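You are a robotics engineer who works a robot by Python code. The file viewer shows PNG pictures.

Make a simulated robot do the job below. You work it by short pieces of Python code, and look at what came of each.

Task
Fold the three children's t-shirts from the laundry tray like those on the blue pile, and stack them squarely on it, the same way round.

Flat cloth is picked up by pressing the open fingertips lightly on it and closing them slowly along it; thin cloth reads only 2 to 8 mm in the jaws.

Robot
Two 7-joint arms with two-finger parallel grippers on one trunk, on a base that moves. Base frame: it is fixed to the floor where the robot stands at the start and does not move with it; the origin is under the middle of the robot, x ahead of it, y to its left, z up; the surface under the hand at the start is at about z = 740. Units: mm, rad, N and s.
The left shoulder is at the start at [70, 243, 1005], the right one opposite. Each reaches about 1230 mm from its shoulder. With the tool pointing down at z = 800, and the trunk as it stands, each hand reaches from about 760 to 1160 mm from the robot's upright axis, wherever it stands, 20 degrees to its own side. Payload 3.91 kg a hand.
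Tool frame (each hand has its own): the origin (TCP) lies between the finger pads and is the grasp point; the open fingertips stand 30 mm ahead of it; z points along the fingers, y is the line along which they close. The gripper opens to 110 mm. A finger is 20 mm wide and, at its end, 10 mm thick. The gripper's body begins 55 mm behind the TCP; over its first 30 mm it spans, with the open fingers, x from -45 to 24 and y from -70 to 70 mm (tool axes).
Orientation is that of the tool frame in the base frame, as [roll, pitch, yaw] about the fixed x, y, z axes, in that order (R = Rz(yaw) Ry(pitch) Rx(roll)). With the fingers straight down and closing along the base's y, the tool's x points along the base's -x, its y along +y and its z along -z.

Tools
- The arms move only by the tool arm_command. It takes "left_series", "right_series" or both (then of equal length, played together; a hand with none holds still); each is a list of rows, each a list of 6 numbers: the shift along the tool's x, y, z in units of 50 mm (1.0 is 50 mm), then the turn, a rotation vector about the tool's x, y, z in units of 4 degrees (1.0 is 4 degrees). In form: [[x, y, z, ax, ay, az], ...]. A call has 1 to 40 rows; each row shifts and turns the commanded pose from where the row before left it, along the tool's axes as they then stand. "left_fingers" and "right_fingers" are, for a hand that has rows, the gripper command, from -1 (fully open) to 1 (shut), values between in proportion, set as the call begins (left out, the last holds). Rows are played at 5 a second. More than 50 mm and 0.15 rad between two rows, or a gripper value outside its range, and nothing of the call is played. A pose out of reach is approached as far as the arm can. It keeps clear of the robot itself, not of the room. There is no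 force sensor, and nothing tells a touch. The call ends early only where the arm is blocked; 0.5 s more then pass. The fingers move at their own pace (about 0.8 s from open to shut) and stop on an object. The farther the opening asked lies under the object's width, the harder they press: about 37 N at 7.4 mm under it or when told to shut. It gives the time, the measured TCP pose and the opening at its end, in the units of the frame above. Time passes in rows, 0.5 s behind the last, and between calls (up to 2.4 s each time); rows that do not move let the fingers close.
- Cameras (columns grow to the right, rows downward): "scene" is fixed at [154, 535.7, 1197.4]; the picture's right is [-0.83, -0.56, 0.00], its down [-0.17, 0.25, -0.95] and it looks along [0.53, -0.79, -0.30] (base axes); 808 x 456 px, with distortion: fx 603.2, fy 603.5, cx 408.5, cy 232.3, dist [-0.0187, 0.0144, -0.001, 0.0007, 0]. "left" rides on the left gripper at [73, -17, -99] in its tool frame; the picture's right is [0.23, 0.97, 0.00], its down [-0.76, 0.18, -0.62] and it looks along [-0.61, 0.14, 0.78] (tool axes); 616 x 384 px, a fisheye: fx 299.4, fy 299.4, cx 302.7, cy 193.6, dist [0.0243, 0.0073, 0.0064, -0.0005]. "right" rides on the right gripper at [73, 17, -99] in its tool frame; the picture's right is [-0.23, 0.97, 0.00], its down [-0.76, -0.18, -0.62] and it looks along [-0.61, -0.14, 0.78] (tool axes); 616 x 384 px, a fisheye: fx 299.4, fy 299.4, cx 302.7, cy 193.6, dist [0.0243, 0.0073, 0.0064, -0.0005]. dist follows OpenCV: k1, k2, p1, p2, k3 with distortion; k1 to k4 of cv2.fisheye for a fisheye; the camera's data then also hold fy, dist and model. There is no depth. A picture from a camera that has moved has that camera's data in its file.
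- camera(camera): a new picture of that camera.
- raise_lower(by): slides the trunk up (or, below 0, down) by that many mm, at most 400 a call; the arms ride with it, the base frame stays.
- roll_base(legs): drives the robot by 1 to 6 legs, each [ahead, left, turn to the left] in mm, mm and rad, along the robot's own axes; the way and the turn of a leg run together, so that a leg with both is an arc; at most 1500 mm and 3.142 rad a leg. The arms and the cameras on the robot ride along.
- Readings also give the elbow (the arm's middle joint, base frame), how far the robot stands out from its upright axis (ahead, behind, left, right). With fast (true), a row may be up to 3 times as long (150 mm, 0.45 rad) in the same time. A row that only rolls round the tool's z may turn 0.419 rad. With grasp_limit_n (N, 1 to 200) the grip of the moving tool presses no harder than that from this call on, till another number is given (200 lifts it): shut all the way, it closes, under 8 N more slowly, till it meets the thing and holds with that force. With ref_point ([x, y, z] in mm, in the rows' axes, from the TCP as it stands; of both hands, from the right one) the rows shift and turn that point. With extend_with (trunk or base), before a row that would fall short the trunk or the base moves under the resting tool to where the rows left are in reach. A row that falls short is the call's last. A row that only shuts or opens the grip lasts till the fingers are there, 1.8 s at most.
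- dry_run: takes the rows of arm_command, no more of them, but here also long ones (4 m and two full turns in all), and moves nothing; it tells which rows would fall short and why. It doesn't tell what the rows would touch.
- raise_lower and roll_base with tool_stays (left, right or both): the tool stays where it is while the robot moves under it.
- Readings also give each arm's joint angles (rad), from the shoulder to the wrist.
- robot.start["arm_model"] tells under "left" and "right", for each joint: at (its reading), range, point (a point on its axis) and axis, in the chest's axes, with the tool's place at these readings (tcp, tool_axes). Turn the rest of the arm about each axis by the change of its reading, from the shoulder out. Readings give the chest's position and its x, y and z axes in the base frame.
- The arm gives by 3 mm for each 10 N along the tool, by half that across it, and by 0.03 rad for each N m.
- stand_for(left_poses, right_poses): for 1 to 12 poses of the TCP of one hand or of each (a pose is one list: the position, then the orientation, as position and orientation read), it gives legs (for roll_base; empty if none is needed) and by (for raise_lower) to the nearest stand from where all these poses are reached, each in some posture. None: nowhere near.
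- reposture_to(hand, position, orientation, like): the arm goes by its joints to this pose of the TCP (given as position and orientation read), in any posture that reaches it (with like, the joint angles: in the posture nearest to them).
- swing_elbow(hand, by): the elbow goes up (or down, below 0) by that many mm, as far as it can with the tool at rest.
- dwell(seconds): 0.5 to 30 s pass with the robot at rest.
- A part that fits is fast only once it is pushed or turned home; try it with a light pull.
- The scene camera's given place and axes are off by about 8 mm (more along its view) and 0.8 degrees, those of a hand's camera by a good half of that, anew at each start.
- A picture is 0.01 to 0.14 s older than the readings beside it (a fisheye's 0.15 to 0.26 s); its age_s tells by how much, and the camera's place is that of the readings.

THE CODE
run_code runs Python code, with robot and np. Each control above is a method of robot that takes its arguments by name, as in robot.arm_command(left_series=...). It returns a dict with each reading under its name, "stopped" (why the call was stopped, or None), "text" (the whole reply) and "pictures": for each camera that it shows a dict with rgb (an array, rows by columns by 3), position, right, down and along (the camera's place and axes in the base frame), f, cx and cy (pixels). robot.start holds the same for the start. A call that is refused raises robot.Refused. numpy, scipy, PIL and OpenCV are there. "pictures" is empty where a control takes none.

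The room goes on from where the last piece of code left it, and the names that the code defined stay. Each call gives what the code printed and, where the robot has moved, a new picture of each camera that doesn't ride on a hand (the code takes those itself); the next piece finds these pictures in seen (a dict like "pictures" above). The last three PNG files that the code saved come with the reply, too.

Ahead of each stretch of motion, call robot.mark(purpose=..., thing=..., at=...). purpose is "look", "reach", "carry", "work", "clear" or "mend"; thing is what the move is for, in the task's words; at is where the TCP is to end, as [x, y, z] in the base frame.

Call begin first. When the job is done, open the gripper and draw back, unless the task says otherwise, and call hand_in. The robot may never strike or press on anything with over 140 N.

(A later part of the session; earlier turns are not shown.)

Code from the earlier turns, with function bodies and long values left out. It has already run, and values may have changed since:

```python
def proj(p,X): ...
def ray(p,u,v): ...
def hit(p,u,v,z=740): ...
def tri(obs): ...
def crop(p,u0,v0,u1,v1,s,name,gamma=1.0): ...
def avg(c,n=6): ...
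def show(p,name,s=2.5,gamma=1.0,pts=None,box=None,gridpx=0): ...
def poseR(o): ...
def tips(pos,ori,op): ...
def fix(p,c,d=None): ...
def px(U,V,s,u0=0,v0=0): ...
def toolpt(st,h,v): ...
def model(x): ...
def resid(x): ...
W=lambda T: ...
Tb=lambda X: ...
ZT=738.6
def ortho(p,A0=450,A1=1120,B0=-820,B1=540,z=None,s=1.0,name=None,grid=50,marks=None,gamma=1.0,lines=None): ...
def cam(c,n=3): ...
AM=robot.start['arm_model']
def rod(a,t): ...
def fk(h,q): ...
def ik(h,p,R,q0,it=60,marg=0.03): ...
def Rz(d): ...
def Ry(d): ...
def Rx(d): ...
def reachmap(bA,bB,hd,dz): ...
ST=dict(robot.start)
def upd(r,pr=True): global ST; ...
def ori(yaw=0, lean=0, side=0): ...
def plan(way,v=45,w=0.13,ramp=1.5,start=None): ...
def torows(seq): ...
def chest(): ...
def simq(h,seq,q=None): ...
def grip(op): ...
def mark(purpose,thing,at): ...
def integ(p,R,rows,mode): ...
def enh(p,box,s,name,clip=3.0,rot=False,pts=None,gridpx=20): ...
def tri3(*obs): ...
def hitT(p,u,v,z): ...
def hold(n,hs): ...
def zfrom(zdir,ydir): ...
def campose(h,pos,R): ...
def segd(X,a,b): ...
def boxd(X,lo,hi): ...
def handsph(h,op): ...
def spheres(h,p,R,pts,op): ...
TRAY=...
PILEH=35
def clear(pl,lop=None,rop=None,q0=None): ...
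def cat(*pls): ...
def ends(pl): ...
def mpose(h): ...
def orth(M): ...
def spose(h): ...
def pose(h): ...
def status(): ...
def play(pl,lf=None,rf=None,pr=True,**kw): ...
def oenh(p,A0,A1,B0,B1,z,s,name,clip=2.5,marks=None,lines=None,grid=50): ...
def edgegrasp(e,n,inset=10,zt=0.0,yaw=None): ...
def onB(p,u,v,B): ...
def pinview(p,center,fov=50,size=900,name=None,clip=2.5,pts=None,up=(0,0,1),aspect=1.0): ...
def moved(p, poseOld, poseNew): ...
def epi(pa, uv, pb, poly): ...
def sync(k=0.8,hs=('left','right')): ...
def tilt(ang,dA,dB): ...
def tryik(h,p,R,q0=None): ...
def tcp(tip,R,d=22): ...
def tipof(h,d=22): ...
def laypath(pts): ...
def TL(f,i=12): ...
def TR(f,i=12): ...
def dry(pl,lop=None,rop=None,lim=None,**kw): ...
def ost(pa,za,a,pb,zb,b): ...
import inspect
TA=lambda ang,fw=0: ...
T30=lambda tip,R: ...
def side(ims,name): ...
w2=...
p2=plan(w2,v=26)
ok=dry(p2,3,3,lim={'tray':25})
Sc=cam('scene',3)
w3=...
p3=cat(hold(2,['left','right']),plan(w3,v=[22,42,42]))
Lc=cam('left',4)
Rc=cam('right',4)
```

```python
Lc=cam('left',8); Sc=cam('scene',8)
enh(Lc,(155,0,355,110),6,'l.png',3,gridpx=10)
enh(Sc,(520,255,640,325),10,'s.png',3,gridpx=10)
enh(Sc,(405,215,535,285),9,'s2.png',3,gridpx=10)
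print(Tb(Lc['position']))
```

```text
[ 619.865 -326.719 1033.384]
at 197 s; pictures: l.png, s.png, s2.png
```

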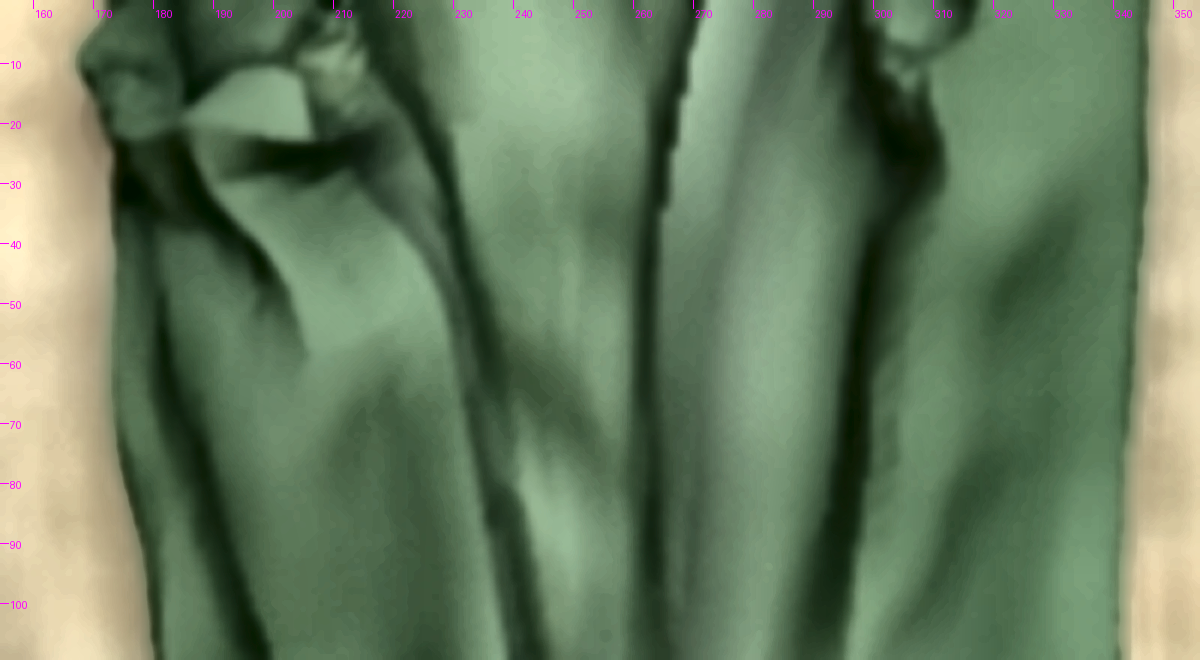

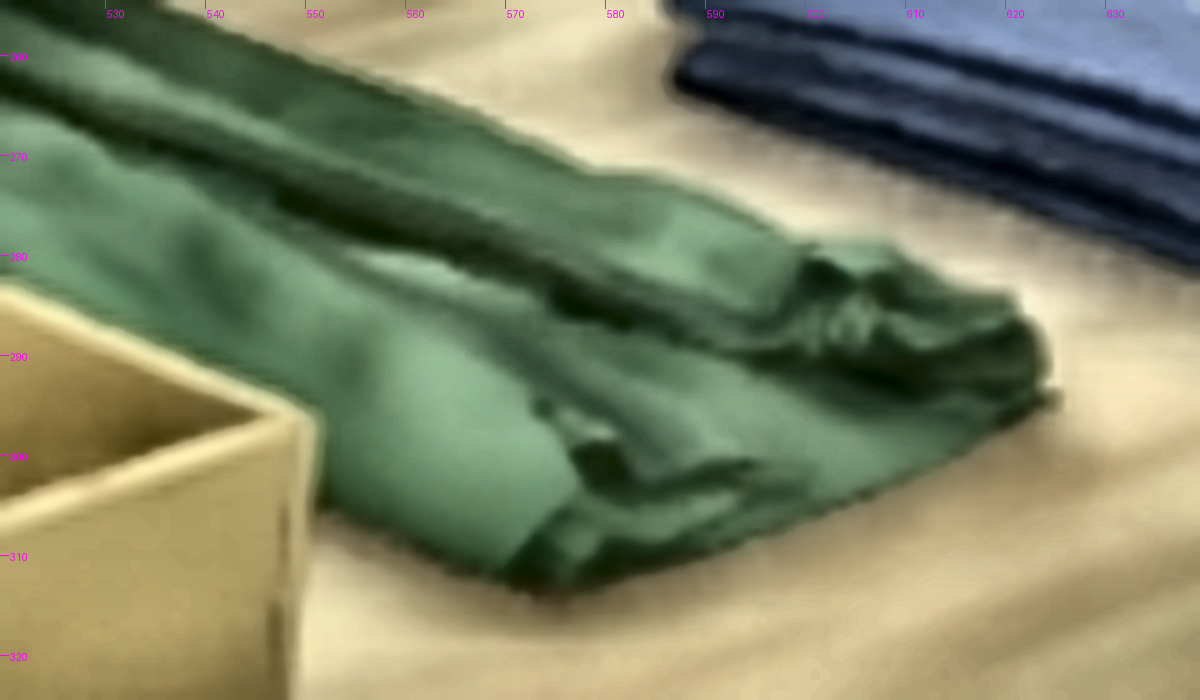

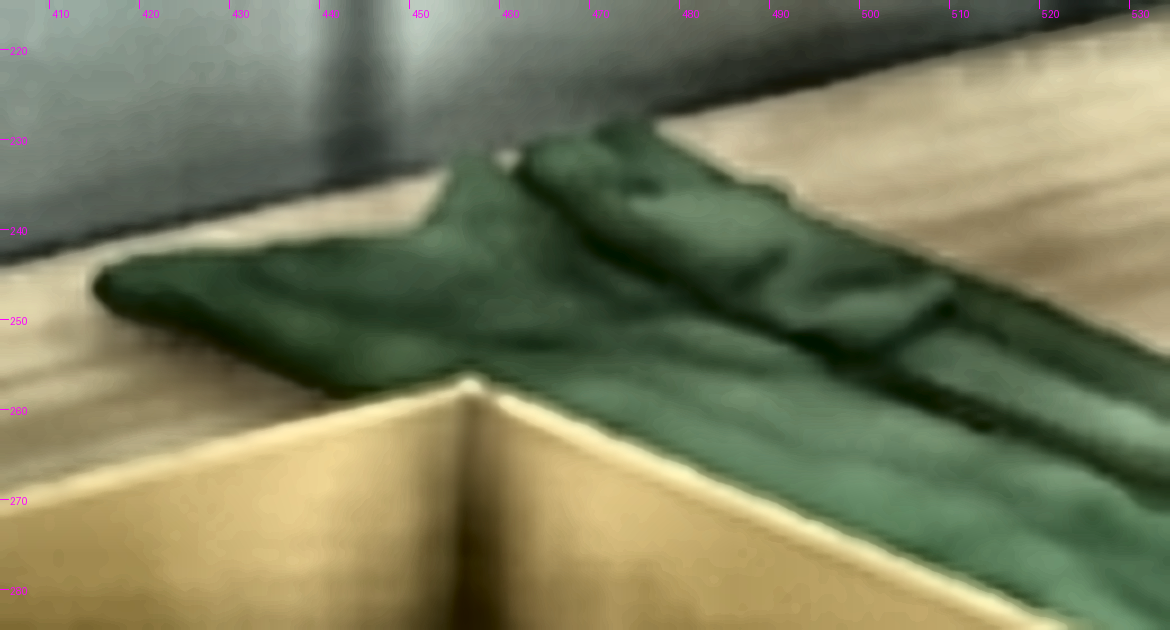

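```python
for h in('left','right'): print(h,[np.round(j['range'],2).tolist() for j in robot.start['arm_model'][h]['joints']] if 'joints' in robot.start['arm_model'][h] else robot.start['arm_model'][h])
def tipz(R,op,out,h_in,h_out=0.,press=2.):
    """height of the tip centre at which the first finger meets its support, less press"""
    zs=[]
    for g in(1,-1):
        low=min((x*R[:,0]+g*y*R[:,1])[2] for x in(-9,9) for y in(op/2,op/2+7))
        outer=g*(R[0,1]*out[0]+R[1,1]*out[1])>0
        zs.append((h_out if outer else h_in)-low)
    return ZT+max(zs)-press
def sh(Al,Ar,f,z=None,i=16,op=36,hin=5,Bl=-293,Br=-449):
    RL,RR=TL(f,i)@ori(90),TR(f,i)@ori(-90)
    return T30([Al,Bl,z or tipz(RL,op,(1,0),hin)],RL),T30([Ar,Br,z or tipz(RR,op,(1,0),hin)],RR)
def two(lst): return {'left':[a for a,b in lst],'right':[b for a,b in lst]}
pa=plan(two([(T30([880,-270,880],TL(8,12)@ori(50)),T30([990,-470,860],TR(10,12)@ori(-55))),sh(1028,1026,12,z=790)]),v=[45,35])
pb=plan(two([sh(1032,1029,12),sh(992,989,-4)]),v=[20,15],start=ends(pa))
print(dry(cat(pa,pb),36,36)); print(sh(1032,1029,12)[0][0],sh(992,989,-4)[0][0])
```

```text
left {'at': array([ 1.631,  0.805, -1.081,  2.063, -1.268,  2.011, -1.805]), 'range': array([[-1.152,  2.967],
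       [-0.401,  2.566],
       [-2.566,  2.566],
       [ 0.035,  2.513],
       [-2.862,  2.862],
       [-2.007,  2.007],
       [-3.002,  3.002]]), 'point': array([[ 61. , 157. ,   1.1],
       [ 61. , 243.6,   1. ],
       [173.1, 360.6,   8.7],
       [457.3, 610.8,  45.5],
       [523. , 483.2, 124.8],
       [592.1, 184.6, 270.9],
       [593. , 184.6, 215.9]]), 'axis': array([[ 0.   , -1.   ,  0.001],
       [-0.069,  0.001,  0.998],
       [-0.692, -0.721, -0.047],
       [ 0.399, -0.327, -0.857],
       [-0.204,  0.879, -0.43 ],
       [ 0.972,  0.233,  0.016],
       [-0.017,  0.001,  1.   ]]), 'slides': [False, False, False, False, False, False, False], 'tcp': array([595.3, 184.4,  80.9]), 'tool_axes': array([[-1.   , -0.001, -0.017],
       [-0.001,  1.   , -0.001],
       [ 0.017, -0.001, -1.   ]])}
right {'at': array([ 1.483,  1.045, -1.043,  1.849, -1.492,  2.012, -2.333]), 'range': array([[-1.152,  2.967],
       [-0.401,  2.566],
       [-2.566,  2.566],
       [ 0.035,  2.513],
       [-2.862,  2.862],
       [-2.007,  2.007],
       [-3.002,  3.002]]), 'point': array([[  61. , -154.7,    1.5],
       [  61. , -241.4,    1.6],
       [ 142.1, -381.7,   -4.7],
       [ 360.6, -693.1,   -2.9],
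       [ 485. , -614.9,   69.9],
       [ 694.4, -392.6,  218.1],
       [ 695.3, -392.7,  163.1]]), 'axis': array([[ 0.   , -1.   ,  0.001],
       [-0.079, -0.001, -0.997],
       [ 0.5  , -0.865, -0.039],
       [-0.366, -0.252,  0.896],
       [ 0.617,  0.655,  0.436],
       [-0.723,  0.69 , -0.013],
       [ 0.017, -0.002, -1.   ]]), 'slides': [False, False, False, False, False, False, False], 'tcp': array([ 697.6, -392.9,   28.1]), 'tool_axes': array([[-1.   , -0.   , -0.017],
       [-0.   ,  1.   , -0.002],
       [ 0.017, -0.002, -1.   ]])}
22 rows; ikerr {'left': 0.001, 'right': 0.001} {'l:rail': (115, 5), 'l:back': (15, 19), 'l:tipZ': (1, 22), 'r:back': (18, 19), 'r:tipZ': (1, 22), 'arms': (23, 22)}
  q {'left': [1.03, -0.06, -1.13, 0.89, -2.02, 1.41, -0.85], 'right': [1.11, 0.85, -1.4, 1.3, -1.53, 1.25, -1.11]}
   every row is in reach
True
[1025.844 -284.792  777.384] [ 994.066 -284.738  771.605]
at 197 s; pictures: scene
```

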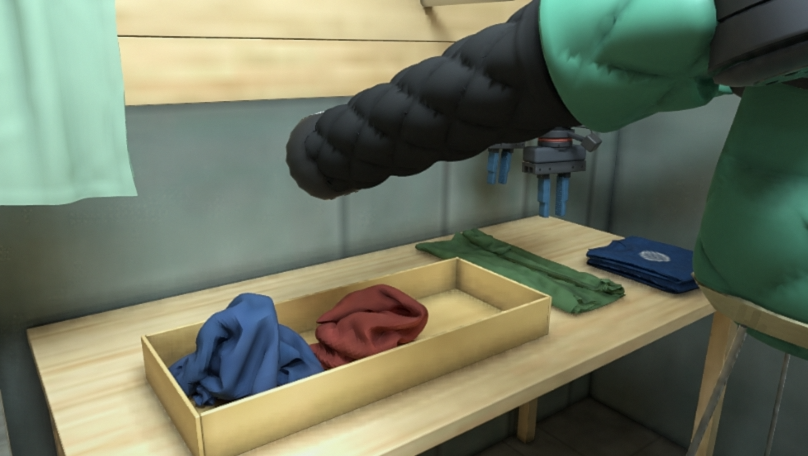

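```python
pc=plan(two([sh(975,972,0,z=790),sh(870,868,10,z=895),sh(745,745,22,z=890),sh(660,660,32,z=820),sh(622,622,36,z=768)]),v=40,start=ends(pb))
q,b=clear(cat(pa,pb,pc),3,3); qf=q
def clear2(pl,q0,lop=30,rop=30):
    return clear(pl,lop,rop,q0={k:v.copy() for k,v in q0.items()})
def TT(ang_A,ang_B,yaw): return tilt(np.hypot(ang_A,ang_B)+1e-9,ang_A+1e-9,ang_B)@ori(yaw)
# right hand goes to the left corner first
for yr,yl,fr,fl,bl in((-258,-72,12,10,0),(-250,-70,12,10,10)):
    print('---',yr,yl,fr,fl,bl)
    w=two([(T30([660,-270,830],TT(25,-14,80)),T30([600,-450,830],TT(28,14,-100))),
           (T30([780,-260,900],TT(10,-8,30)),T30([560,-400,860],TT(20,5,-170))),
           (T30([800,-350,900],TT(0,0,-30)),T30([600,-305,810],TT(fr,0,yr))),
           (T30([790,-420,880],TT(0,0,-60)),T30([607,-300,746],TT(fr,0,yr)))])
    p1=plan(w,start=ends(pc)); q1,_=clear2(p1,qf)
    w=two([(T30([700,-442,830],TT(0,bl,yl)),T30([607,-300,758],TT(38,0,yr))),
           (T30([607,-442,790],TT(fl,bl,yl)),T30([607,-300,760],TT(40,0,yr))),
           (T30([607,-442,746],TT(fl,bl,yl)),T30([607,-300,760],TT(40,0,yr)))])
    p2=plan(w,start=ends(p1)); q2,_=clear2(p2,q1)
```

```text
37 rows; ikerr {'left': 0.001, 'right': 0.001} {'l:rail': (115, 5), 'l:back': (15, 19), 'l:tray': (8, 35), 'l:tipZ': (2, 22), 'l:bodyZ': (49, 37), 'r:back': (18, 19), 'r:pile': (15, 37), 'r:tipZ': (2, 22), 'r:bodyZ': (49, 37), 'arms': (21, 37)}
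  q {'left': [1.1, 0.25, -1.86, 2.11, -2.86, 1.42, 0.38], 'right': [-0.29, 1.34, -0.45, 2.39, -2.86, 0.77, -0.22]}
--- -258 -72 12 10 0
30 rows; ikerr {'left': 0.001, 'right': 0.14} {'l:rail': (17, 24), 'l:towel': (72, 7), 'l:tray': (33, 1), 'l:tipZ': (32, 1), 'r:tray': (58, 30), 'r:pile': (37, 1), 'r:tipZ': (3, 30), 'r:bodyZ': (-34, 19), 'arms': (26, 1)}
  q {'left': [1.53, -0.12, -1.82, 1.4, -1.57, 1.32, -2.75], 'right': [-0.02, 0.55, -0.46, 2.34, -2.78, 1.86, 2.17]}
9 rows; ikerr {'left': 0.001, 'right': 0.162} {'l:rail': (36, 1), 'l:pile': (49, 9), 'l:tipZ': (3, 9), 'r:tipZ': (2, 1), 'r:bodyZ': (-32, 1), 'arms': (-56, 8)}
  q {'left': [1.45, -0.23, -2.04, 1.68, -1.93, 1.21, -2.45], 'right': [0.91, 1.0, -1.67, 2.43, -2.86, 1.48, 3.0]}
--- -250 -70 12 10 10
29 rows; ikerr {'left': 0.001, 'right': 0.139} {'l:rail': (17, 23), 'l:towel': (72, 7), 'l:tray': (33, 1), 'l:tipZ': (32, 1), 'r:tray': (52, 29), 'r:pile': (37, 1), 'r:tipZ': (3, 29), 'r:bodyZ': (-34, 29), 'arms': (26, 1)}
  q {'left': [1.53, -0.12, -1.82, 1.4, -1.57, 1.32, -2.75], 'right': [-0.02, 0.55, -0.46, 2.34, -2.78, 1.86, 2.03]}
9 rows; ikerr {'left': 0.0, 'right': 0.146} {'l:rail': (35, 1), 'l:pile': (37, 9), 'l:tipZ': (2, 9), 'r:tray': (53, 1), 'r:tipZ': (2, 1), 'r:bodyZ': (-32, 1), 'arms': (-66, 8)}
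  q {'left': [1.47, -0.31, -2.06, 1.6, -1.81, 1.33, -2.45], 'right': [1.12, 0.96, -1.91, 2.43, -2.86, 1.47, 3.0]}
at 197 s; pictures: none, as the robot has not moved
```

```python
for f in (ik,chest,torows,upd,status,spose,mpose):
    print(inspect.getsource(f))
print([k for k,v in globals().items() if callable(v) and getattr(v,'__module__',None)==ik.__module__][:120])
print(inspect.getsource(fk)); print(chest()); print({k:v for k,v in ST.items() if k not in('pictures','text')})
```

```text
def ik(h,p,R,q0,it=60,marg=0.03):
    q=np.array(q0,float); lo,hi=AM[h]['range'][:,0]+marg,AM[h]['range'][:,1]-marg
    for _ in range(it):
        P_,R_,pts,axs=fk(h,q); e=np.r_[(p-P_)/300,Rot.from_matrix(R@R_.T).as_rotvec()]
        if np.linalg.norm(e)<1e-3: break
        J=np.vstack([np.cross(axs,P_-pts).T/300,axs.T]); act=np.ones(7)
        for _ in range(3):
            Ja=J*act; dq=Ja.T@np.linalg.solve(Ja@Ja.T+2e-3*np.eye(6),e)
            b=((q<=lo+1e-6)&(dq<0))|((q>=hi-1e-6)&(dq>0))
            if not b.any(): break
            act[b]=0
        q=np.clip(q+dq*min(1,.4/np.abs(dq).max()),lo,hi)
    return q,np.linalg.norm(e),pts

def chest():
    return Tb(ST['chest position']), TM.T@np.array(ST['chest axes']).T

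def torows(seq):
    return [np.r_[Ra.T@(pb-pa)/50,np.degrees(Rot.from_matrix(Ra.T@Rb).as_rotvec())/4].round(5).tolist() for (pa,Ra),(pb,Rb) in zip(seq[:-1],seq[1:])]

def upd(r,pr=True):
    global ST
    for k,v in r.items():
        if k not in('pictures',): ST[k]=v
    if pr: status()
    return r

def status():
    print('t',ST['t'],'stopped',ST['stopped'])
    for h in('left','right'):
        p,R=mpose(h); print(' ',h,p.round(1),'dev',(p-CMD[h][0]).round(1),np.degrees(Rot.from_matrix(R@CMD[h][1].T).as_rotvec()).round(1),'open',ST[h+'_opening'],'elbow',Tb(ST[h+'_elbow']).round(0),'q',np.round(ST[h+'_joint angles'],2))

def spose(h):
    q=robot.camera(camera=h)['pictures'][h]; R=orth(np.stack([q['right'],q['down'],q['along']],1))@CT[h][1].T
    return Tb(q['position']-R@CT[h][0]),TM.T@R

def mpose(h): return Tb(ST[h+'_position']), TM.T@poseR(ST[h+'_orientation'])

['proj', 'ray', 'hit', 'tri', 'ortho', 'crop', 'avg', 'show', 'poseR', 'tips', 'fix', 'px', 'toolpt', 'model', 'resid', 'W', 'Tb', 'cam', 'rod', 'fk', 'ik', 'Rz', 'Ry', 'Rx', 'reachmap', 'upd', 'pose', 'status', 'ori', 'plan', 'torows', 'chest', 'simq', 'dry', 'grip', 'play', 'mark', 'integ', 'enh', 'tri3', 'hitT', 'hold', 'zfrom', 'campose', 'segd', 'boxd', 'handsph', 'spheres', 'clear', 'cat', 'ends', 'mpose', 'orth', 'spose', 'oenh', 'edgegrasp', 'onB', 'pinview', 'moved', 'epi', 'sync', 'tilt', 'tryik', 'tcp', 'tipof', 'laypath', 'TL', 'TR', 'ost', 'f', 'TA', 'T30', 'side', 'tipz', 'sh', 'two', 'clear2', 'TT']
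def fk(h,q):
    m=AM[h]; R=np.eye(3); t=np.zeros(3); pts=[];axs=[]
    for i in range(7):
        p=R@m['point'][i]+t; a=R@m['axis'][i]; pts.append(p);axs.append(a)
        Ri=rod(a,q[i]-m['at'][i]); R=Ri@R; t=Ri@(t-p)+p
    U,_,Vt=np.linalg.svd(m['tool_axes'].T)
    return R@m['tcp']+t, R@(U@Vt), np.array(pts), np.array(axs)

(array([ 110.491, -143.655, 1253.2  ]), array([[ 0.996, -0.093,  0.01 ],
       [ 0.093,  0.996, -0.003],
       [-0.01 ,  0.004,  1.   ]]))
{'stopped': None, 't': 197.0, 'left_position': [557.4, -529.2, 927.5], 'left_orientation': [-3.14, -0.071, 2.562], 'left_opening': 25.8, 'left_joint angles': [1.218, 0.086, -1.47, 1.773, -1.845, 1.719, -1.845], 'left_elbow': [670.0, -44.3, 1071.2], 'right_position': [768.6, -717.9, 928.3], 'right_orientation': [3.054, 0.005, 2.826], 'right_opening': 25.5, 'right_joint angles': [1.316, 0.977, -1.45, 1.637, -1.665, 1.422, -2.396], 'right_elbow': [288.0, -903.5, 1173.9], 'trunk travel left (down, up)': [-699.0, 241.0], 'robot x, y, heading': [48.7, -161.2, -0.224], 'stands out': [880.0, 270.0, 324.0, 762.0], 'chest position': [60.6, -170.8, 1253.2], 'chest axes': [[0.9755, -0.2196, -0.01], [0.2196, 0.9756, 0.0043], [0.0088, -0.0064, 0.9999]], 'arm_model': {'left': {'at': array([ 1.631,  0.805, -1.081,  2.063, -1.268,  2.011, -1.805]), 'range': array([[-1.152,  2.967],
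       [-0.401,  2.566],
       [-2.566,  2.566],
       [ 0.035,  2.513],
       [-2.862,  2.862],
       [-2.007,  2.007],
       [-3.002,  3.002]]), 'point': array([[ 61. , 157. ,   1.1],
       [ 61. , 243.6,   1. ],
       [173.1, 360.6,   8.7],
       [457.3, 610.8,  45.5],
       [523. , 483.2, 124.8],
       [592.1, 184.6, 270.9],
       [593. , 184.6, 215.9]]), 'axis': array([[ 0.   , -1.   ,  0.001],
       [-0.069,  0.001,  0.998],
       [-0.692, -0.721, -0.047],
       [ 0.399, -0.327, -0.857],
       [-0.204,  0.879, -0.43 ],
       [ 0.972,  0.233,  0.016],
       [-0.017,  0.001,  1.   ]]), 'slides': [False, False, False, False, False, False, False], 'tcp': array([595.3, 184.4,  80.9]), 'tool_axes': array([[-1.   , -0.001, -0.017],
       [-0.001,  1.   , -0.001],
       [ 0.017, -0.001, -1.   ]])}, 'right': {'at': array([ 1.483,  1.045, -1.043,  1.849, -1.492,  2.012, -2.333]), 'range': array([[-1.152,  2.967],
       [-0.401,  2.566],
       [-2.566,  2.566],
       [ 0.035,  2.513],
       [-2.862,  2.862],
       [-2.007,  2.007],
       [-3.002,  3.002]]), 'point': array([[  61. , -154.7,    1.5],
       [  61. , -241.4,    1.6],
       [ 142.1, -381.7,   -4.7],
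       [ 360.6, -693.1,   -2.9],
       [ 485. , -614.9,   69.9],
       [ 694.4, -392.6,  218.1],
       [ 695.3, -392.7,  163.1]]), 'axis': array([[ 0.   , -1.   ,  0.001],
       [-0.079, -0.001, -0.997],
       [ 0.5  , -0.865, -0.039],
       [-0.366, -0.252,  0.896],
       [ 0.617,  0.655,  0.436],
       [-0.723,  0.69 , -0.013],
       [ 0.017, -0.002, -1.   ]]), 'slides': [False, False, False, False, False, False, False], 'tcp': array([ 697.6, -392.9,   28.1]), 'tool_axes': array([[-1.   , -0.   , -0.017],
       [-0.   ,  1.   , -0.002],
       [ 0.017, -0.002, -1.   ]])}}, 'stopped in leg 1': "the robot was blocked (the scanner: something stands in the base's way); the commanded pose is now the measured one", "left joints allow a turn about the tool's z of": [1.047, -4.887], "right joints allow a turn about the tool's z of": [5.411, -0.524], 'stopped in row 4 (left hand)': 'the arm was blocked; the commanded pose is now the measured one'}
at 197 s; pictures: none, as the robot has not moved
```

```python
import time,itertools
def manifold(h,p,R,q0,step=0.12,n=22,dz=0,marg=0.08):
    c,C=chest(); c=c+[0,0,dz]; P,Q=C.T@(p-c),C.T@R; out=[]
    lo,hi=AM[h]['range'][:,0],AM[h]['range'][:,1]
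    best=None
    for k in range(12):
        qq=np.array(q0,float)+(np.random.randn(7)*.4 if k else 0)
        q,e,pts=ik(h,P,Q,np.clip(qq,lo+marg,hi-marg),marg=marg)
        if e<2e-3 and q[5]*q0[5]>0: best=q; break
    if best is None: return out
    for sg in(1,-1):
        q=best.copy(); prev=None
        for i in range(n):
            P_,R_,pts,axs=fk(h,q); J=np.vstack([np.cross(axs,P_-pts).T/300,axs.T]); nv=np.linalg.svd(J)[2][-1]
            if prev is None: nv=nv*np.sign(nv[2])*sg
            elif nv@prev<0: nv=-nv
            prev=nv
            if i or sg==1: out.append((q.copy(),pts@C.T+c))
            qn=q+step*nv
            if (qn<lo+marg).any() or (qn>hi-marg).any(): break
            q,e,_=ik(h,P,Q,qn,marg=marg)
            if e>2e-3: break
    return out
def envclear(h,p,R,pts,op):
    X,r,nb,nh=spheres(h,p,R,pts,op); m=np.r_[0:nb,nh:len(X)]
    d=min((np.minimum(segd(X,[795,-340,1298],[795,720,1298]),segd(X,[795,-340,1298],[1100,-340,1298]))-r-12).min()-15,
          min((boxd(X[m],*b)-r[m]).min() for b in TRAY),(boxd(X[m],[600,-20,738],[790,380,870])-r[m]).min(),(boxd(X[m],[521,-708,738],[764,-510,ZT+PILEH])-r[m]).min(),
          (boxd(X[m],[477,-785,600],[1093,511,ZT])-r[m]).min(),(X[:,1]+1115-r).min()-20,(np.hypot(X[nh+5:,0]-96,X[nh+5:,1]+138)-r[nh+5:]-170).min())
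    return X,r,d
def pair(PL,PR,ql,qr,dz=0,op=36,pr=True):
    Ls=[(q,pts)+envclear('left',*PL,pts,op) for q,pts in manifold('left',*PL,ql,dz=dz)]
    Rs=[(q,pts)+envclear('right',*PR,pts,op) for q,pts in manifold('right',*PR,qr,dz=dz)]
    best=(-999,len(Ls),len(Rs))
    for a in Ls:
        for b in Rs:
            if min(a[4],b[4])<best[0]: continue
            d=(np.linalg.norm(a[2][:,None]-b[2][None],axis=2)-a[3][:,None]-b[3][None]).min()
            s=min(d,a[4],b[4])
            if s>best[0]: best=(round(s),round(d),a[0].round(2),a[1][3].round(0),b[0].round(2),b[1][3].round(0))
    return best
ql=[1.2,-0.2,-1.8,1.6,-1.9,1.4,-2.5]; qr=[1.1,1.0,-1.7,2.3,-2.2,1.3,2.0]
t0=time.time()
for yr in(-180,-215,-250):
    for fr,br in((12,0),(25,0),(25,25),(12,35),(35,15)):
        for fl,bl in((10,0),(0,15),(-15,15)):
            b=pair(T30([607,-442,746],TT(fl,bl,-68)),T30([607,-300,752],TT(fr,-br,yr)),ql,qr[:6]+[-1.6-np.radians(yr)])
            print(yr,fr,br,fl,bl,b)
print(time.time()-t0)
```

```text
3,  1.07, -2.32]), array([ 672.,  -34., 1234.]), array([ 0.08,  0.68, -0.59,  2.35, -2.68,  1.81,  0.96]), array([ 289., -695.,  824.]))
-180 12 0 0 15 (-12, -12, array([ 1.44, -0.32, -2.03,  1.49, -1.62,  1.4 , -2.57]), array([ 662.,  -49., 1170.]), array([ 0.  ,  0.57, -0.47,  2.35, -2.76,  1.86,  0.83]), array([ 253., -651.,  789.]))
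-180 12 0 -15 15 (17, 17, array([ 1.44, -0.32, -2.04,  1.38, -1.34,  1.38, -2.77]), array([ 662.,  -48., 1169.]), array([ 0.  ,  0.57, -0.47,  2.35, -2.76,  1.86,  0.83]), array([ 253., -651.,  789.]))
-180 25 0 10 0 (-42, -42, array([ 1.27, -0.15, -1.89,  1.68, -2.08,  1.39, -2.46]), array([ 659.,   34., 1087.]), array([ 0.58,  0.99, -1.3 ,  2.4 , -2.78,  1.5 ,  1.45]), array([ 420., -791.,  984.]))
-180 25 0 0 15 (-5, -5, array([ 1.44, -0.32, -2.03,  1.49, -1.62,  1.4 , -2.57]), array([ 662.,  -49., 1170.]), array([ 0.58,  0.99, -1.3 ,  2.4 , -2.78,  1.5 ,  1.45]), array([ 420., -791.,  984.]))
-180 25 0 -15 15 (25, 25, array([ 1.39, -0.29, -1.99,  1.38, -1.41,  1.43, -2.76]), array([ 660.,  -37., 1145.]), array([ 0.58,  0.99, -1.3 ,  2.4 , -2.78,  1.5 ,  1.45]), array([ 420., -791.,  984.]))
-180 25 25 10 0 (-68, -68, array([ 0.78, -0.1 , -1.46,  1.68, -2.53,  1.79, -2.81]), array([534.,  50., 877.]), array([ 1.58,  0.5 , -2.43,  2.32, -2.37,  1.58,  2.16]), array([ 701., -568., 1229.]))
-180 25 25 0 15 (-54, -54, array([ 0.93, -0.2 , -1.56,  1.49, -2.21,  1.91, -2.76]), array([578.,   0., 940.]), array([ 1.58,  0.5 , -2.43,  2.32, -2.37,  1.58,  2.16]), array([ 701., -568., 1229.]))
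-180 25 25 -15 15 (-21, -21, array([ 1.44, -0.32, -2.04,  1.38, -1.34,  1.38, -2.77]), array([ 662.,  -48., 1169.]), array([ 1.04,  0.78, -1.82,  2.32, -2.64,  1.92,  1.71]), array([ 574., -697., 1034.]))
-180 12 35 10 0 (-81, -81, array([ 0.72, -0.11, -1.41,  1.68, -2.6 ,  1.82, -2.87]), array([513.,  44., 858.]), array([ 1.23,  0.66, -1.97,  2.21, -2.24,  1.92,  1.79]), array([ 638., -643., 1090.]))
-180 12 35 0 15 (-77, -77, array([ 0.98, -0.2 , -1.61,  1.49, -2.14,  1.87, -2.72]), array([593.,   1., 962.]), array([ 1.63,  0.41, -2.43,  2.21, -2.01,  1.54,  2.03]), array([ 716., -523., 1254.]))
-180 12 35 -15 15 (-56, -56, array([ 1.12, -0.22, -1.7 ,  1.38, -1.75,  1.73, -2.76]), array([ 625.,   -4., 1021.]), array([ 1.23,  0.66, -1.97,  2.21, -2.24,  1.92,  1.79]), array([ 638., -643., 1090.]))
-180 35 15 10 0 (-63, -63, array([ 0.9 , -0.09, -1.57,  1.68, -2.41,  1.71, -2.71]), array([574.,  57., 922.]), array([ 1.5 ,  0.61, -2.42,  2.38, -2.71,  1.62,  2.2 ]), array([ 674., -623., 1194.]))
-180 35 15 0 15 (-40, -40, array([ 0.98, -0.2 , -1.61,  1.49, -2.14,  1.87, -2.72]), array([593.,   1., 962.]), array([ 1.5 ,  0.61, -2.42,  2.38, -2.71,  1.62,  2.2 ]), array([ 674., -623., 1194.]))
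-180 35 15 -15 15 (-7, -7, array([ 1.06, -0.21, -1.65,  1.38, -1.81,  1.78, -2.77]), array([613.,  -2., 997.]), array([ 1.33,  0.73, -2.23,  2.38, -2.78,  1.69,  2.01]), array([ 628., -679., 1131.]))
-215 12 0 10 0 (-33, -33, array([ 1.57, -0.3 , -2.14,  1.68, -1.83,  1.07, -2.32]), array([ 672.,  -34., 1234.]), array([ 0.08,  0.68, -0.59,  2.35, -2.68,  1.81,  1.57]), array([ 289., -695.,  824.]))
-215 12 0 0 15 (-12, -12, array([ 1.44, -0.32, -2.03,  1.49, -1.62,  1.4 , -2.57]), array([ 662.,  -49., 1170.]), array([ 0.  ,  0.57, -0.47,  2.35, -2.76,  1.86,  1.44]), array([ 253., -651.,  789.]))
-215 12 0 -15 15 (10, 10, array([ 1.39, -0.29, -1.99,  1.38, -1.41,  1.43, -2.76]), array([ 660.,  -37., 1145.]), array([ 0.08,  0.68, -0.59,  2.35, -2.68,  1.81,  1.57]), array([ 289., -695.,  824.]))
-215 25 0 10 0 (-42, -42, array([ 1.27, -0.15, -1.89,  1.68, -2.08,  1.39, -2.46]), array([ 659.,   34., 1087.]), array([ 0.58,  0.99, -1.3 ,  2.4 , -2.78,  1.5 ,  2.06]), array([ 420., -791.,  984.]))
-215 25 0 0 15 (-5, -5, array([ 1.44, -0.32, -2.03,  1.49, -1.62,  1.4 , -2.57]), array([ 662.,  -49., 1170.]), array([ 0.58,  0.99, -1.3 ,  2.4 , -2.78,  1.5 ,  2.06]), array([ 420., -791.,  984.]))
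-215 25 0 -15 15 (-1, -1, array([ 1.44, -0.32, -2.04,  1.38, -1.34,  1.38, -2.77]), array([ 662.,  -48., 1169.]), array([ 1.57,  0.79, -2.42,  2.4 , -2.71,  1.23,  2.7 ]), array([ 624., -706., 1222.]))
-215 25 25 10 0 (-68, -68, array([ 0.78, -0.1 , -1.46,  1.68, -2.53,  1.79, -2.81]), array([534.,  50., 877.]), array([ 1.58,  0.5 , -2.43,  2.32, -2.37,  1.58,  2.77]), array([ 701., -568., 1229.]))
-215 25 25 0 15 (-55, -55, array([ 1.04, -0.21, -1.66,  1.49, -2.07,  1.81, -2.69]), array([608.,   1., 986.]), array([ 1.58,  0.5 , -2.43,  2.32, -2.37,  1.58,  2.77]), array([ 701., -568., 1229.]))
-215 25 25 -15 15 (-21, -21, array([ 1.44, -0.32, -2.04,  1.38, -1.34,  1.38, -2.77]), array([ 662.,  -48., 1169.]), array([ 1.04,  0.78, -1.82,  2.32, -2.64,  1.92,  2.32]), array([ 574., -697., 1034.]))
-215 12 35 10 0 (-81, -81, array([ 0.72, -0.11, -1.41,  1.68, -2.6 ,  1.82, -2.87]), array([513.,  44., 858.]), array([ 1.23,  0.66, -1.97,  2.21, -2.24,  1.92,  2.4 ]), array([ 638., -643., 1090.]))
-215 12 35 0 15 (-77, -77, array([ 0.98, -0.2 , -1.61,  1.49, -2.14,  1.87, -2.72]), array([593.,   1., 962.]), array([ 1.63,  0.41, -2.43,  2.21, -2.01,  1.54,  2.64]), array([ 716., -523., 1254.]))
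-215 12 35 -15 15 (-56, -56, array([ 1.12, -0.22, -1.7 ,  1.38, -1.75,  1.73, -2.76]), array([ 625.,   -4., 1021.]), array([ 1.23,  0.66, -1.97,  2.21, -2.24,  1.92,  2.4 ]), array([ 638., -643., 1090.]))
-215 35 15 10 0 (-63, -63, array([ 0.9 , -0.09, -1.57,  1.68, -2.41,  1.71, -2.71]), array([574.,  57., 922.]), array([ 1.5 ,  0.61, -2.42,  2.38, -2.71,  1.62,  2.81]), array([ 674., -623., 1194.]))
-215 35 15 0 15 (-38, -38, array([ 0.93, -0.2 , -1.56,  1.49, -2.21,  1.91, -2.76]), array([578.,   0., 940.]), array([ 1.5 ,  0.61, -2.42,  2.38, -2.71,  1.62,  2.81]), array([ 674., -623., 1194.]))
-215 35 15 -15 15 (-6, -6, array([ 0.95, -0.21, -1.53,  1.38, -1.95,  1.89, -2.81]), array([585.,  -4., 953.]), array([ 1.33,  0.73, -2.23,  2.38, -2.78,  1.69,  2.63]), array([ 628., -679., 1131.]))
-250 12 0 10 0 (-33, -33, array([ 1.57, -0.3 , -2.14,  1.68, -1.83,  1.07, -2.32]), array([ 672.,  -34., 1234.]), array([ 0.08,  0.68, -0.59,  2.35, -2.68,  1.81,  2.18]), array([ 289., -695.,  824.]))
-250 12 0 0 15 (-12, -12, array([ 1.44, -0.32, -2.03,  1.49, -1.62,  1.4 , -2.57]), array([ 662.,  -49., 1170.]), array([ 0.  ,  0.57, -0.47,  2.35, -2.76,  1.86,  2.05]), array([ 253., -651.,  789.]))
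-250 12 0 -15 15 (-18, -18, array([ 1.44, -0.32, -2.04,  1.38, -1.34,  1.38, -2.77]), array([ 662.,  -48., 1169.]), array([ 1.3 ,  0.96, -2.  ,  2.35, -2.39,  1.27,  2.91]), array([ 554., -768., 1144.]))
-250 25 0 10 0 (-42, -42, array([ 1.27, -0.15, -1.89,  1.68, -2.08,  1.39, -2.46]), array([ 659.,   34., 1087.]), array([ 0.58,  0.99, -1.3 ,  2.4 , -2.78,  1.5 ,  2.67]), array([ 420., -791.,  984.]))
-250 25 0 0 15 (-20, -20, array([ 1.44, -0.32, -2.03,  1.49, -1.62,  1.4 , -2.57]), array([ 662.,  -49., 1170.]), array([ 0.58,  0.99, -1.3 ,  2.4 , -2.78,  1.5 ,  2.67]), array([ 420., -791.,  984.]))
-250 25 0 -15 15 (3, 3, array([ 1.44, -0.32, -2.04,  1.38, -1.34,  1.38, -2.77]), array([ 662.,  -48., 1169.]), array([ 0.58,  0.99, -1.3 ,  2.4 , -2.78,  1.5 ,  2.67]), array([ 420., -791.,  984.]))
-250 25 25 10 0 (-92, -92, array([ 1.27, -0.15, -1.89,  1.68, -2.08,  1.39, -2.46]), array([ 659.,   34., 1087.]), array([ 1.02,  0.78, -1.79,  2.32, -2.65,  1.92,  2.92]), array([ 569., -698., 1028.]))
-250 25 25 0 15 (-72, -72, array([ 1.27, -0.25, -1.88,  1.49, -1.81,  1.58, -2.6 ]), array([ 650.,  -18., 1089.]), array([ 1.02,  0.78, -1.79,  2.32, -2.65,  1.92,  2.92]), array([ 569., -698., 1028.]))
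-250 25 25 -15 15 (-19, -19, array([ 1.44, -0.32, -2.04,  1.38, -1.34,  1.38, -2.77]), array([ 662.,  -48., 1169.]), array([ 1.02,  0.78, -1.79,  2.32, -2.65,  1.92,  2.92]), array([ 569., -698., 1028.]))
-250 12 35 10 0 (-999, 15, 0)
-250 12 35 0 15 (-999, 10, 0)
-250 12 35 -15 15 (-999, 10, 0)
-250 35 15 10 0 (-999, 15, 0)
-250 35 15 0 15 (-999, 10, 0)
-250 35 15 -15 15 (-999, 10, 0)
4.642342567443848
at 197 s; pictures: none, as the robot has not moved
```

```python
for yr in(-250,-262):
    for fr,br in((12,0),(16,-12)):
        for fl,bl,yl in((-30,0,-68),(-40,0,-68),(-40,0,-55),(-50,0,-60),(-35,20,-60)):
            b=pair(T30([607,-442,775],TT(fl,bl,yl)),T30([607,-300,748],TT(fr,-br,yr)),ql,qr[:6]+[-1.6-np.radians(yr)])
            print(yr,fr,br,fl,bl,yl,*b)
```

```text
-250 12 0 -30 0 -68 6 6 [ 1.16 -0.12 -1.68  1.41 -1.45  1.51 -2.89] [ 642.   48. 1036.] [ 1.07  0.99 -1.75  2.34 -2.41  1.36  2.81] [ 516. -782. 1090.]
-250 12 0 -40 0 -68 -999 0 21
-250 12 0 -40 0 -55 17 17 [ 1.45 -0.23 -2.06  1.31 -0.84  1.26 -2.91] [ 673.   -3. 1172.] [ 1.29  0.95 -2.    2.34 -2.39  1.26  2.91] [ 555. -767. 1142.]
-250 12 0 -50 0 -60 35 37 [ 1.07 -0.16 -1.61  1.21 -1.2   1.67 -2.88] [ 621.   27. 1000.] [ 1.07  0.99 -1.75  2.34 -2.41  1.36  2.81] [ 516. -782. 1090.]
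-250 12 0 -35 20 -60 37 37 [ 1.33 -0.32 -1.93  1.19 -1.13  1.66 -2.79] [ 650.  -51. 1118.] [ 0.36  0.89 -0.94  2.34 -2.54  1.64  2.45] [ 377. -763.  918.]
-250 16 -12 -30 0 -68 14 14 [ 1.16 -0.12 -1.68  1.41 -1.45  1.51 -2.89] [ 642.   48. 1036.] [ 1.01  1.1  -1.72  2.37 -2.52  1.1   2.79] [ 469. -819. 1098.]
-250 16 -12 -40 0 -68 -999 0 25
-250 16 -12 -40 0 -55 30 30 [ 1.1  -0.14 -1.63  1.31 -1.34  1.6  -2.73] [ 630.   39. 1013.] [ 1.01  1.1  -1.72  2.37 -2.52  1.1   2.79] [ 469. -819. 1098.]
-250 16 -12 -50 0 -60 35 40 [ 1.07 -0.16 -1.61  1.21 -1.2   1.67 -2.88] [ 621.   27. 1000.] [ 1.01  1.1  -1.72  2.37 -2.52  1.1   2.79] [ 469. -819. 1098.]
-250 16 -12 -35 20 -60 42 44 [ 1.33 -0.32 -1.93  1.19 -1.13  1.66 -2.79] [ 650.  -51. 1118.] [-0.19  0.39 -0.21  2.37 -2.74  1.71  1.79] [ 153. -578.  751.]
-262 12 0 -30 0 -68 22 22 [ 1.27 -0.14 -1.8   1.41 -1.32  1.4  -2.91] [ 660.   40. 1086.] [-0.02  0.55 -0.45  2.34 -2.78  1.87  2.23] [ 243. -641.  781.]
-262 12 0 -40 0 -68 -999 0 15
-262 12 0 -40 0 -55 34 34 [ 1.45 -0.23 -2.06  1.31 -0.84  1.26 -2.91] [ 673.   -3. 1172.] [-0.02  0.55 -0.45  2.34 -2.78  1.87  2.23] [ 243. -641.  781.]
-262 12 0 -50 0 -60 35 35 [ 1.07 -0.16 -1.61  1.21 -1.2   1.67 -2.88] [ 621.   27. 1000.] [ 0.82  1.   -1.47  2.34 -2.44  1.45  2.9 ] [ 472. -788. 1033.]
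-262 12 0 -35 20 -60 40 40 [ 1.33 -0.32 -1.93  1.19 -1.13  1.66 -2.79] [ 650.  -51. 1118.] [-0.02  0.55 -0.45  2.34 -2.78  1.87  2.23] [ 243. -641.  781.]
-262 16 -12 -30 0 -68 9 9 [ 1.16 -0.12 -1.68  1.41 -1.45  1.51 -2.89] [ 642.   48. 1036.] [ 0.83  1.1  -1.52  2.37 -2.52  1.15  2.92] [ 442. -822. 1065.]
-262 16 -12 -40 0 -68 -999 0 20
-262 16 -12 -40 0 -55 24 24 [ 1.1  -0.14 -1.63  1.31 -1.34  1.6  -2.73] [ 630.   39. 1013.] [ 0.83  1.1  -1.52  2.37 -2.52  1.15  2.92] [ 442. -822. 1065.]
-262 16 -12 -50 0 -60 32 32 [ 1.07 -0.16 -1.61  1.21 -1.2   1.67 -2.88] [ 621.   27. 1000.] [ 0.83  1.1  -1.52  2.37 -2.52  1.15  2.92] [ 442. -822. 1065.]
-262 16 -12 -35 20 -60 42 49 [ 1.33 -0.32 -1.93  1.19 -1.13  1.66 -2.79] [ 650.  -51. 1118.] [-0.19  0.36 -0.19  2.37 -2.76  1.72  1.97] [ 148. -564.  746.]
at 197 s; pictures: none, as the robot has not moved
```

```python
def pk(A,B,z,psi,L,R,span=142):
    """both hands on the neck edge; psi 0: crossed at the pick, 180: uncrossed. L,R=(lean A, lean B, yaw) in the table frame"""
    d=Rz(psi)@np.array([0,span/2,0]); M=np.array([A,B,z],float)
    return T30(M-d,TT(*L)),T30(M+d,TT(*R))
pc=plan(two([sh(975,972,0,z=790),sh(870,868,8,z=895),sh(745,745,16,z=890),sh(660,660,20,z=820),sh(622,622,22,z=768)]),v=40,start=ends(pb))
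qf,b=clear(cat(pa,pb,pc),3,3)
w=two([(T30([630,-280,820],TT(15,-14,75)),T30([600,-460,820],TT(18,14,-105))),
       (T30([680,-300,860],TT(5,-6,20)),T30([570,-560,860],TT(10,8,-150))),
       (T30([640,-410,830],TT(5,0,-35)),T30([540,-640,880],TT(5,5,-190))),
       (T30([607,-442,790],TT(10,5,-55)),T30([540,-660,880],TT(5,0,-210))),
       (T30([607,-442,746],TT(10,5,-55)),T30([540,-660,880],TT(5,0,-210)))])
p1=plan(w,start=ends(pc)); q1,_=clear2(p1,qf)
w=two([(T30([607,-442,770],TT(-20,12,-56)),T30([520,-600,880],TT(5,0,-225))),
       (T30([607,-442,772],TT(-42,15,-58)),T30([500,-450,880],TT(5,0,-240))),
       (T30([607,-442,772],TT(-42,15,-58)),T30([560,-320,830],TT(12,5,-245))),
       (T30([607,-442,772],TT(-42,15,-58)),T30([607,-300,785],TT(14,8,-245))),
       (T30([607,-442,772],TT(-42,15,-58)),T30([607,-300,748],TT(14,8,-245)))])
p2=plan(w,start=ends(p1)); q2,_=clear2(p2,q1)
w=two([pk(610,-371,800,0,(-42,15,-58),(16,8,-245)),pk(630,-390,900,15,(-40,8,-45),(22,10,-230)),pk(640,-450,1000,55,(-30,-10,-5),(22,15,-190)),pk(620,-530,1030,110,(-12,-15,50),(10,18,-135)),
       pk(560,-595,1030,165,(0,-15,105),(0,16,-82)),pk(535,-609,1010,180,(0,-15,120),(0,15,-68)),pk(580,-609,950,180,(-5,-15,120),(-5,15,-68)),pk(670,-609,870,180,(-12,-15,120),(-12,15,-68)),pk(735,-609,795,180,(-22,-15,120),(-22,15,-68))])
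p3=plan(w,start=ends(p2)); q3,_=clear2(p3,q2,3,3)
```

```text
37 rows; ikerr {'left': 0.001, 'right': 0.001} {'l:rail': (115, 5), 'l:back': (15, 19), 'l:tray': (0, 37), 'l:tipZ': (2, 22), 'l:bodyZ': (54, 37), 'r:back': (18, 19), 'r:pile': (37, 37), 'r:tipZ': (2, 22), 'arms': (23, 22)}
  q {'left': [0.75, 0.29, -1.44, 2.07, -2.7, 1.51, -0.06], 'right': [0.84, 1.45, -1.55, 2.35, -2.49, 0.76, -0.25]}
23 rows; ikerr {'left': 0.001, 'right': 0.001} {'l:tray': (4, 1), 'l:pile': (41, 23), 'l:tipZ': (3, 23), 'r:rwall': (117, 11), 'r:pile': (49, 1), 'r:tipZ': (34, 1), 'arms': (27, 1)}
  q {'left': [1.25, -0.18, -1.87, 1.64, -2.06, 1.49, -2.26], 'right': [0.98, 1.85, -1.47, 2.38, -1.88, 1.07, 1.23]}
16 rows; ikerr {'left': 0.0, 'right': 0.182} {'l:pile': (38, 10), 'l:tipZ': (7, 1), 'l:bodyZ': (46, 10), 'r:rwall': (117, 7), 'r:tipZ': (3, 16), 'arms': (18, 14)}
  q {'left': [1.1, -0.25, -1.65, 1.16, -1.34, 1.83, -2.75], 'right': [0.43, 1.0, -1.04, 2.36, -2.5, 1.4, 2.42]}
35 rows; ikerr {'left': 0.0, 'right': 0.205} {'l:rail': (17, 16), 'l:pile': (17, 35), 'l:tipZ': (36, 1), 'l:bodyZ': (55, 1), 'r:rwall': (114, 31), 'r:pile': (17, 35), 'r:tipZ': (28, 1), 'arms': (23, 2)}
  q {'left': [1.22, -0.25, -1.65, 1.09, -1.42, 1.3, 0.14], 'right': [0.78, 1.33, -1.12, 1.64, -1.39, 1.54, -1.63]}
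at 197 s; pictures: none, as the robot has not moved
```

```python
for dz in(100,230):
  for yr in(-245,):
    for fr,br in((14,-8),(25,-8)):
        for fl,bl,yl in((8,5,-55),(8,25,-55),(-15,15,-55),(-30,15,-58)):
            b=pair(T30([607,-442,748 if fl>0 else 770],TT(fl,bl,yl)),T30([607,-300,748],TT(fr,-br,yr)),ql,qr[:6]+[-1.6-np.radians(yr)],dz=dz)
            print(dz,yr,fr,br,fl,bl,yl,*b)
P,R_,pts,ax=fk('left',[1.2,0,-1.5,0.035,0,0,0]); print(np.linalg.norm(pts[5]-pts[1]),np.linalg.norm(pts[3]-pts[1]),np.linalg.norm(pts[5]-pts[3]))
for q4 in(.1,.3,.5,2.4,2.5): pts=fk('left',[1.2,0,-1.5,q4,0,0,0])[2]; print(q4,np.linalg.norm(pts[5]-pts[1]))
```

```text
100 -245 14 -8 8 5 -55 -31 -31 [ 1.37 -0.32 -2.18  1.51 -1.88  1.14 -2.2 ] [ 655.  -46. 1233.] [-0.06  0.71 -0.57  2.21 -2.71  1.44  2.04] [ 230. -710.  926.]
100 -245 14 -8 8 25 -55 -57 -57 [ 1.06 -0.32 -1.92  1.3  -2.1   1.75 -2.42] [ 596.  -57. 1095.] [ 0.28  0.94 -1.03  2.21 -2.63  1.28  2.36] [ 347. -781. 1025.]
100 -245 14 -8 -15 15 -55 8 8 [ 1.28 -0.31 -2.04  1.28 -1.48  1.4  -2.58] [ 643.  -48. 1192.] [-0.17  0.53 -0.39  2.21 -2.78  1.52  1.84] [ 170. -641.  880.]
100 -245 14 -8 -30 15 -58 17 17 [ 1.23 -0.32 -2.02  1.13 -1.26  1.49 -2.81] [ 633.  -52. 1169.] [-0.17  0.53 -0.39  2.21 -2.78  1.52  1.84] [ 170. -641.  880.]
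100 -245 25 -8 8 5 -55 -999 15 0
100 -245 25 -8 8 25 -55 -999 5 0
100 -245 25 -8 -15 15 -55 -999 11 0
100 -245 25 -8 -30 15 -58 -999 10 0
230 -245 14 -8 8 5 -55 -39 -39 [ 1.1  -0.3  -2.19  1.28 -2.06  1.14 -2.31] [ 607.  -40. 1235.] [-0.03  0.71 -0.74  1.97 -2.77  1.18  2.08] [ 241. -709. 1056.]
230 -245 14 -8 8 25 -55 -76 -76 [ 0.74 -0.32 -1.77  1.04 -2.5   1.71 -2.63] [ 498.  -68. 1108.] [-0.03  0.71 -0.74  1.97 -2.77  1.18  2.08] [ 241. -709. 1056.]
230 -245 14 -8 -15 15 -55 4 4 [ 0.99 -0.32 -1.97  1.03 -1.76  1.45 -2.71] [ 577.  -57. 1194.] [-0.03  0.71 -0.74  1.97 -2.77  1.18  2.08] [ 241. -709. 1056.]
230 -245 14 -8 -30 15 -58 -999 0 17
230 -245 25 -8 8 5 -55 -999 12 0
230 -245 25 -8 8 25 -55 -999 4 0
230 -245 25 -8 -15 15 -55 -999 10 0
230 -245 25 -8 -30 15 -58 -999 0 0
1041.2143234444618 542.0950233022727 500.6242931758891
0.1 1042.483675855565
0.3 1039.4950458010555
0.5 1026.1368013058598
2.4 447.66214593987803
2.5 400.2671352754662
at 197 s; pictures: none, as the robot has not moved
```

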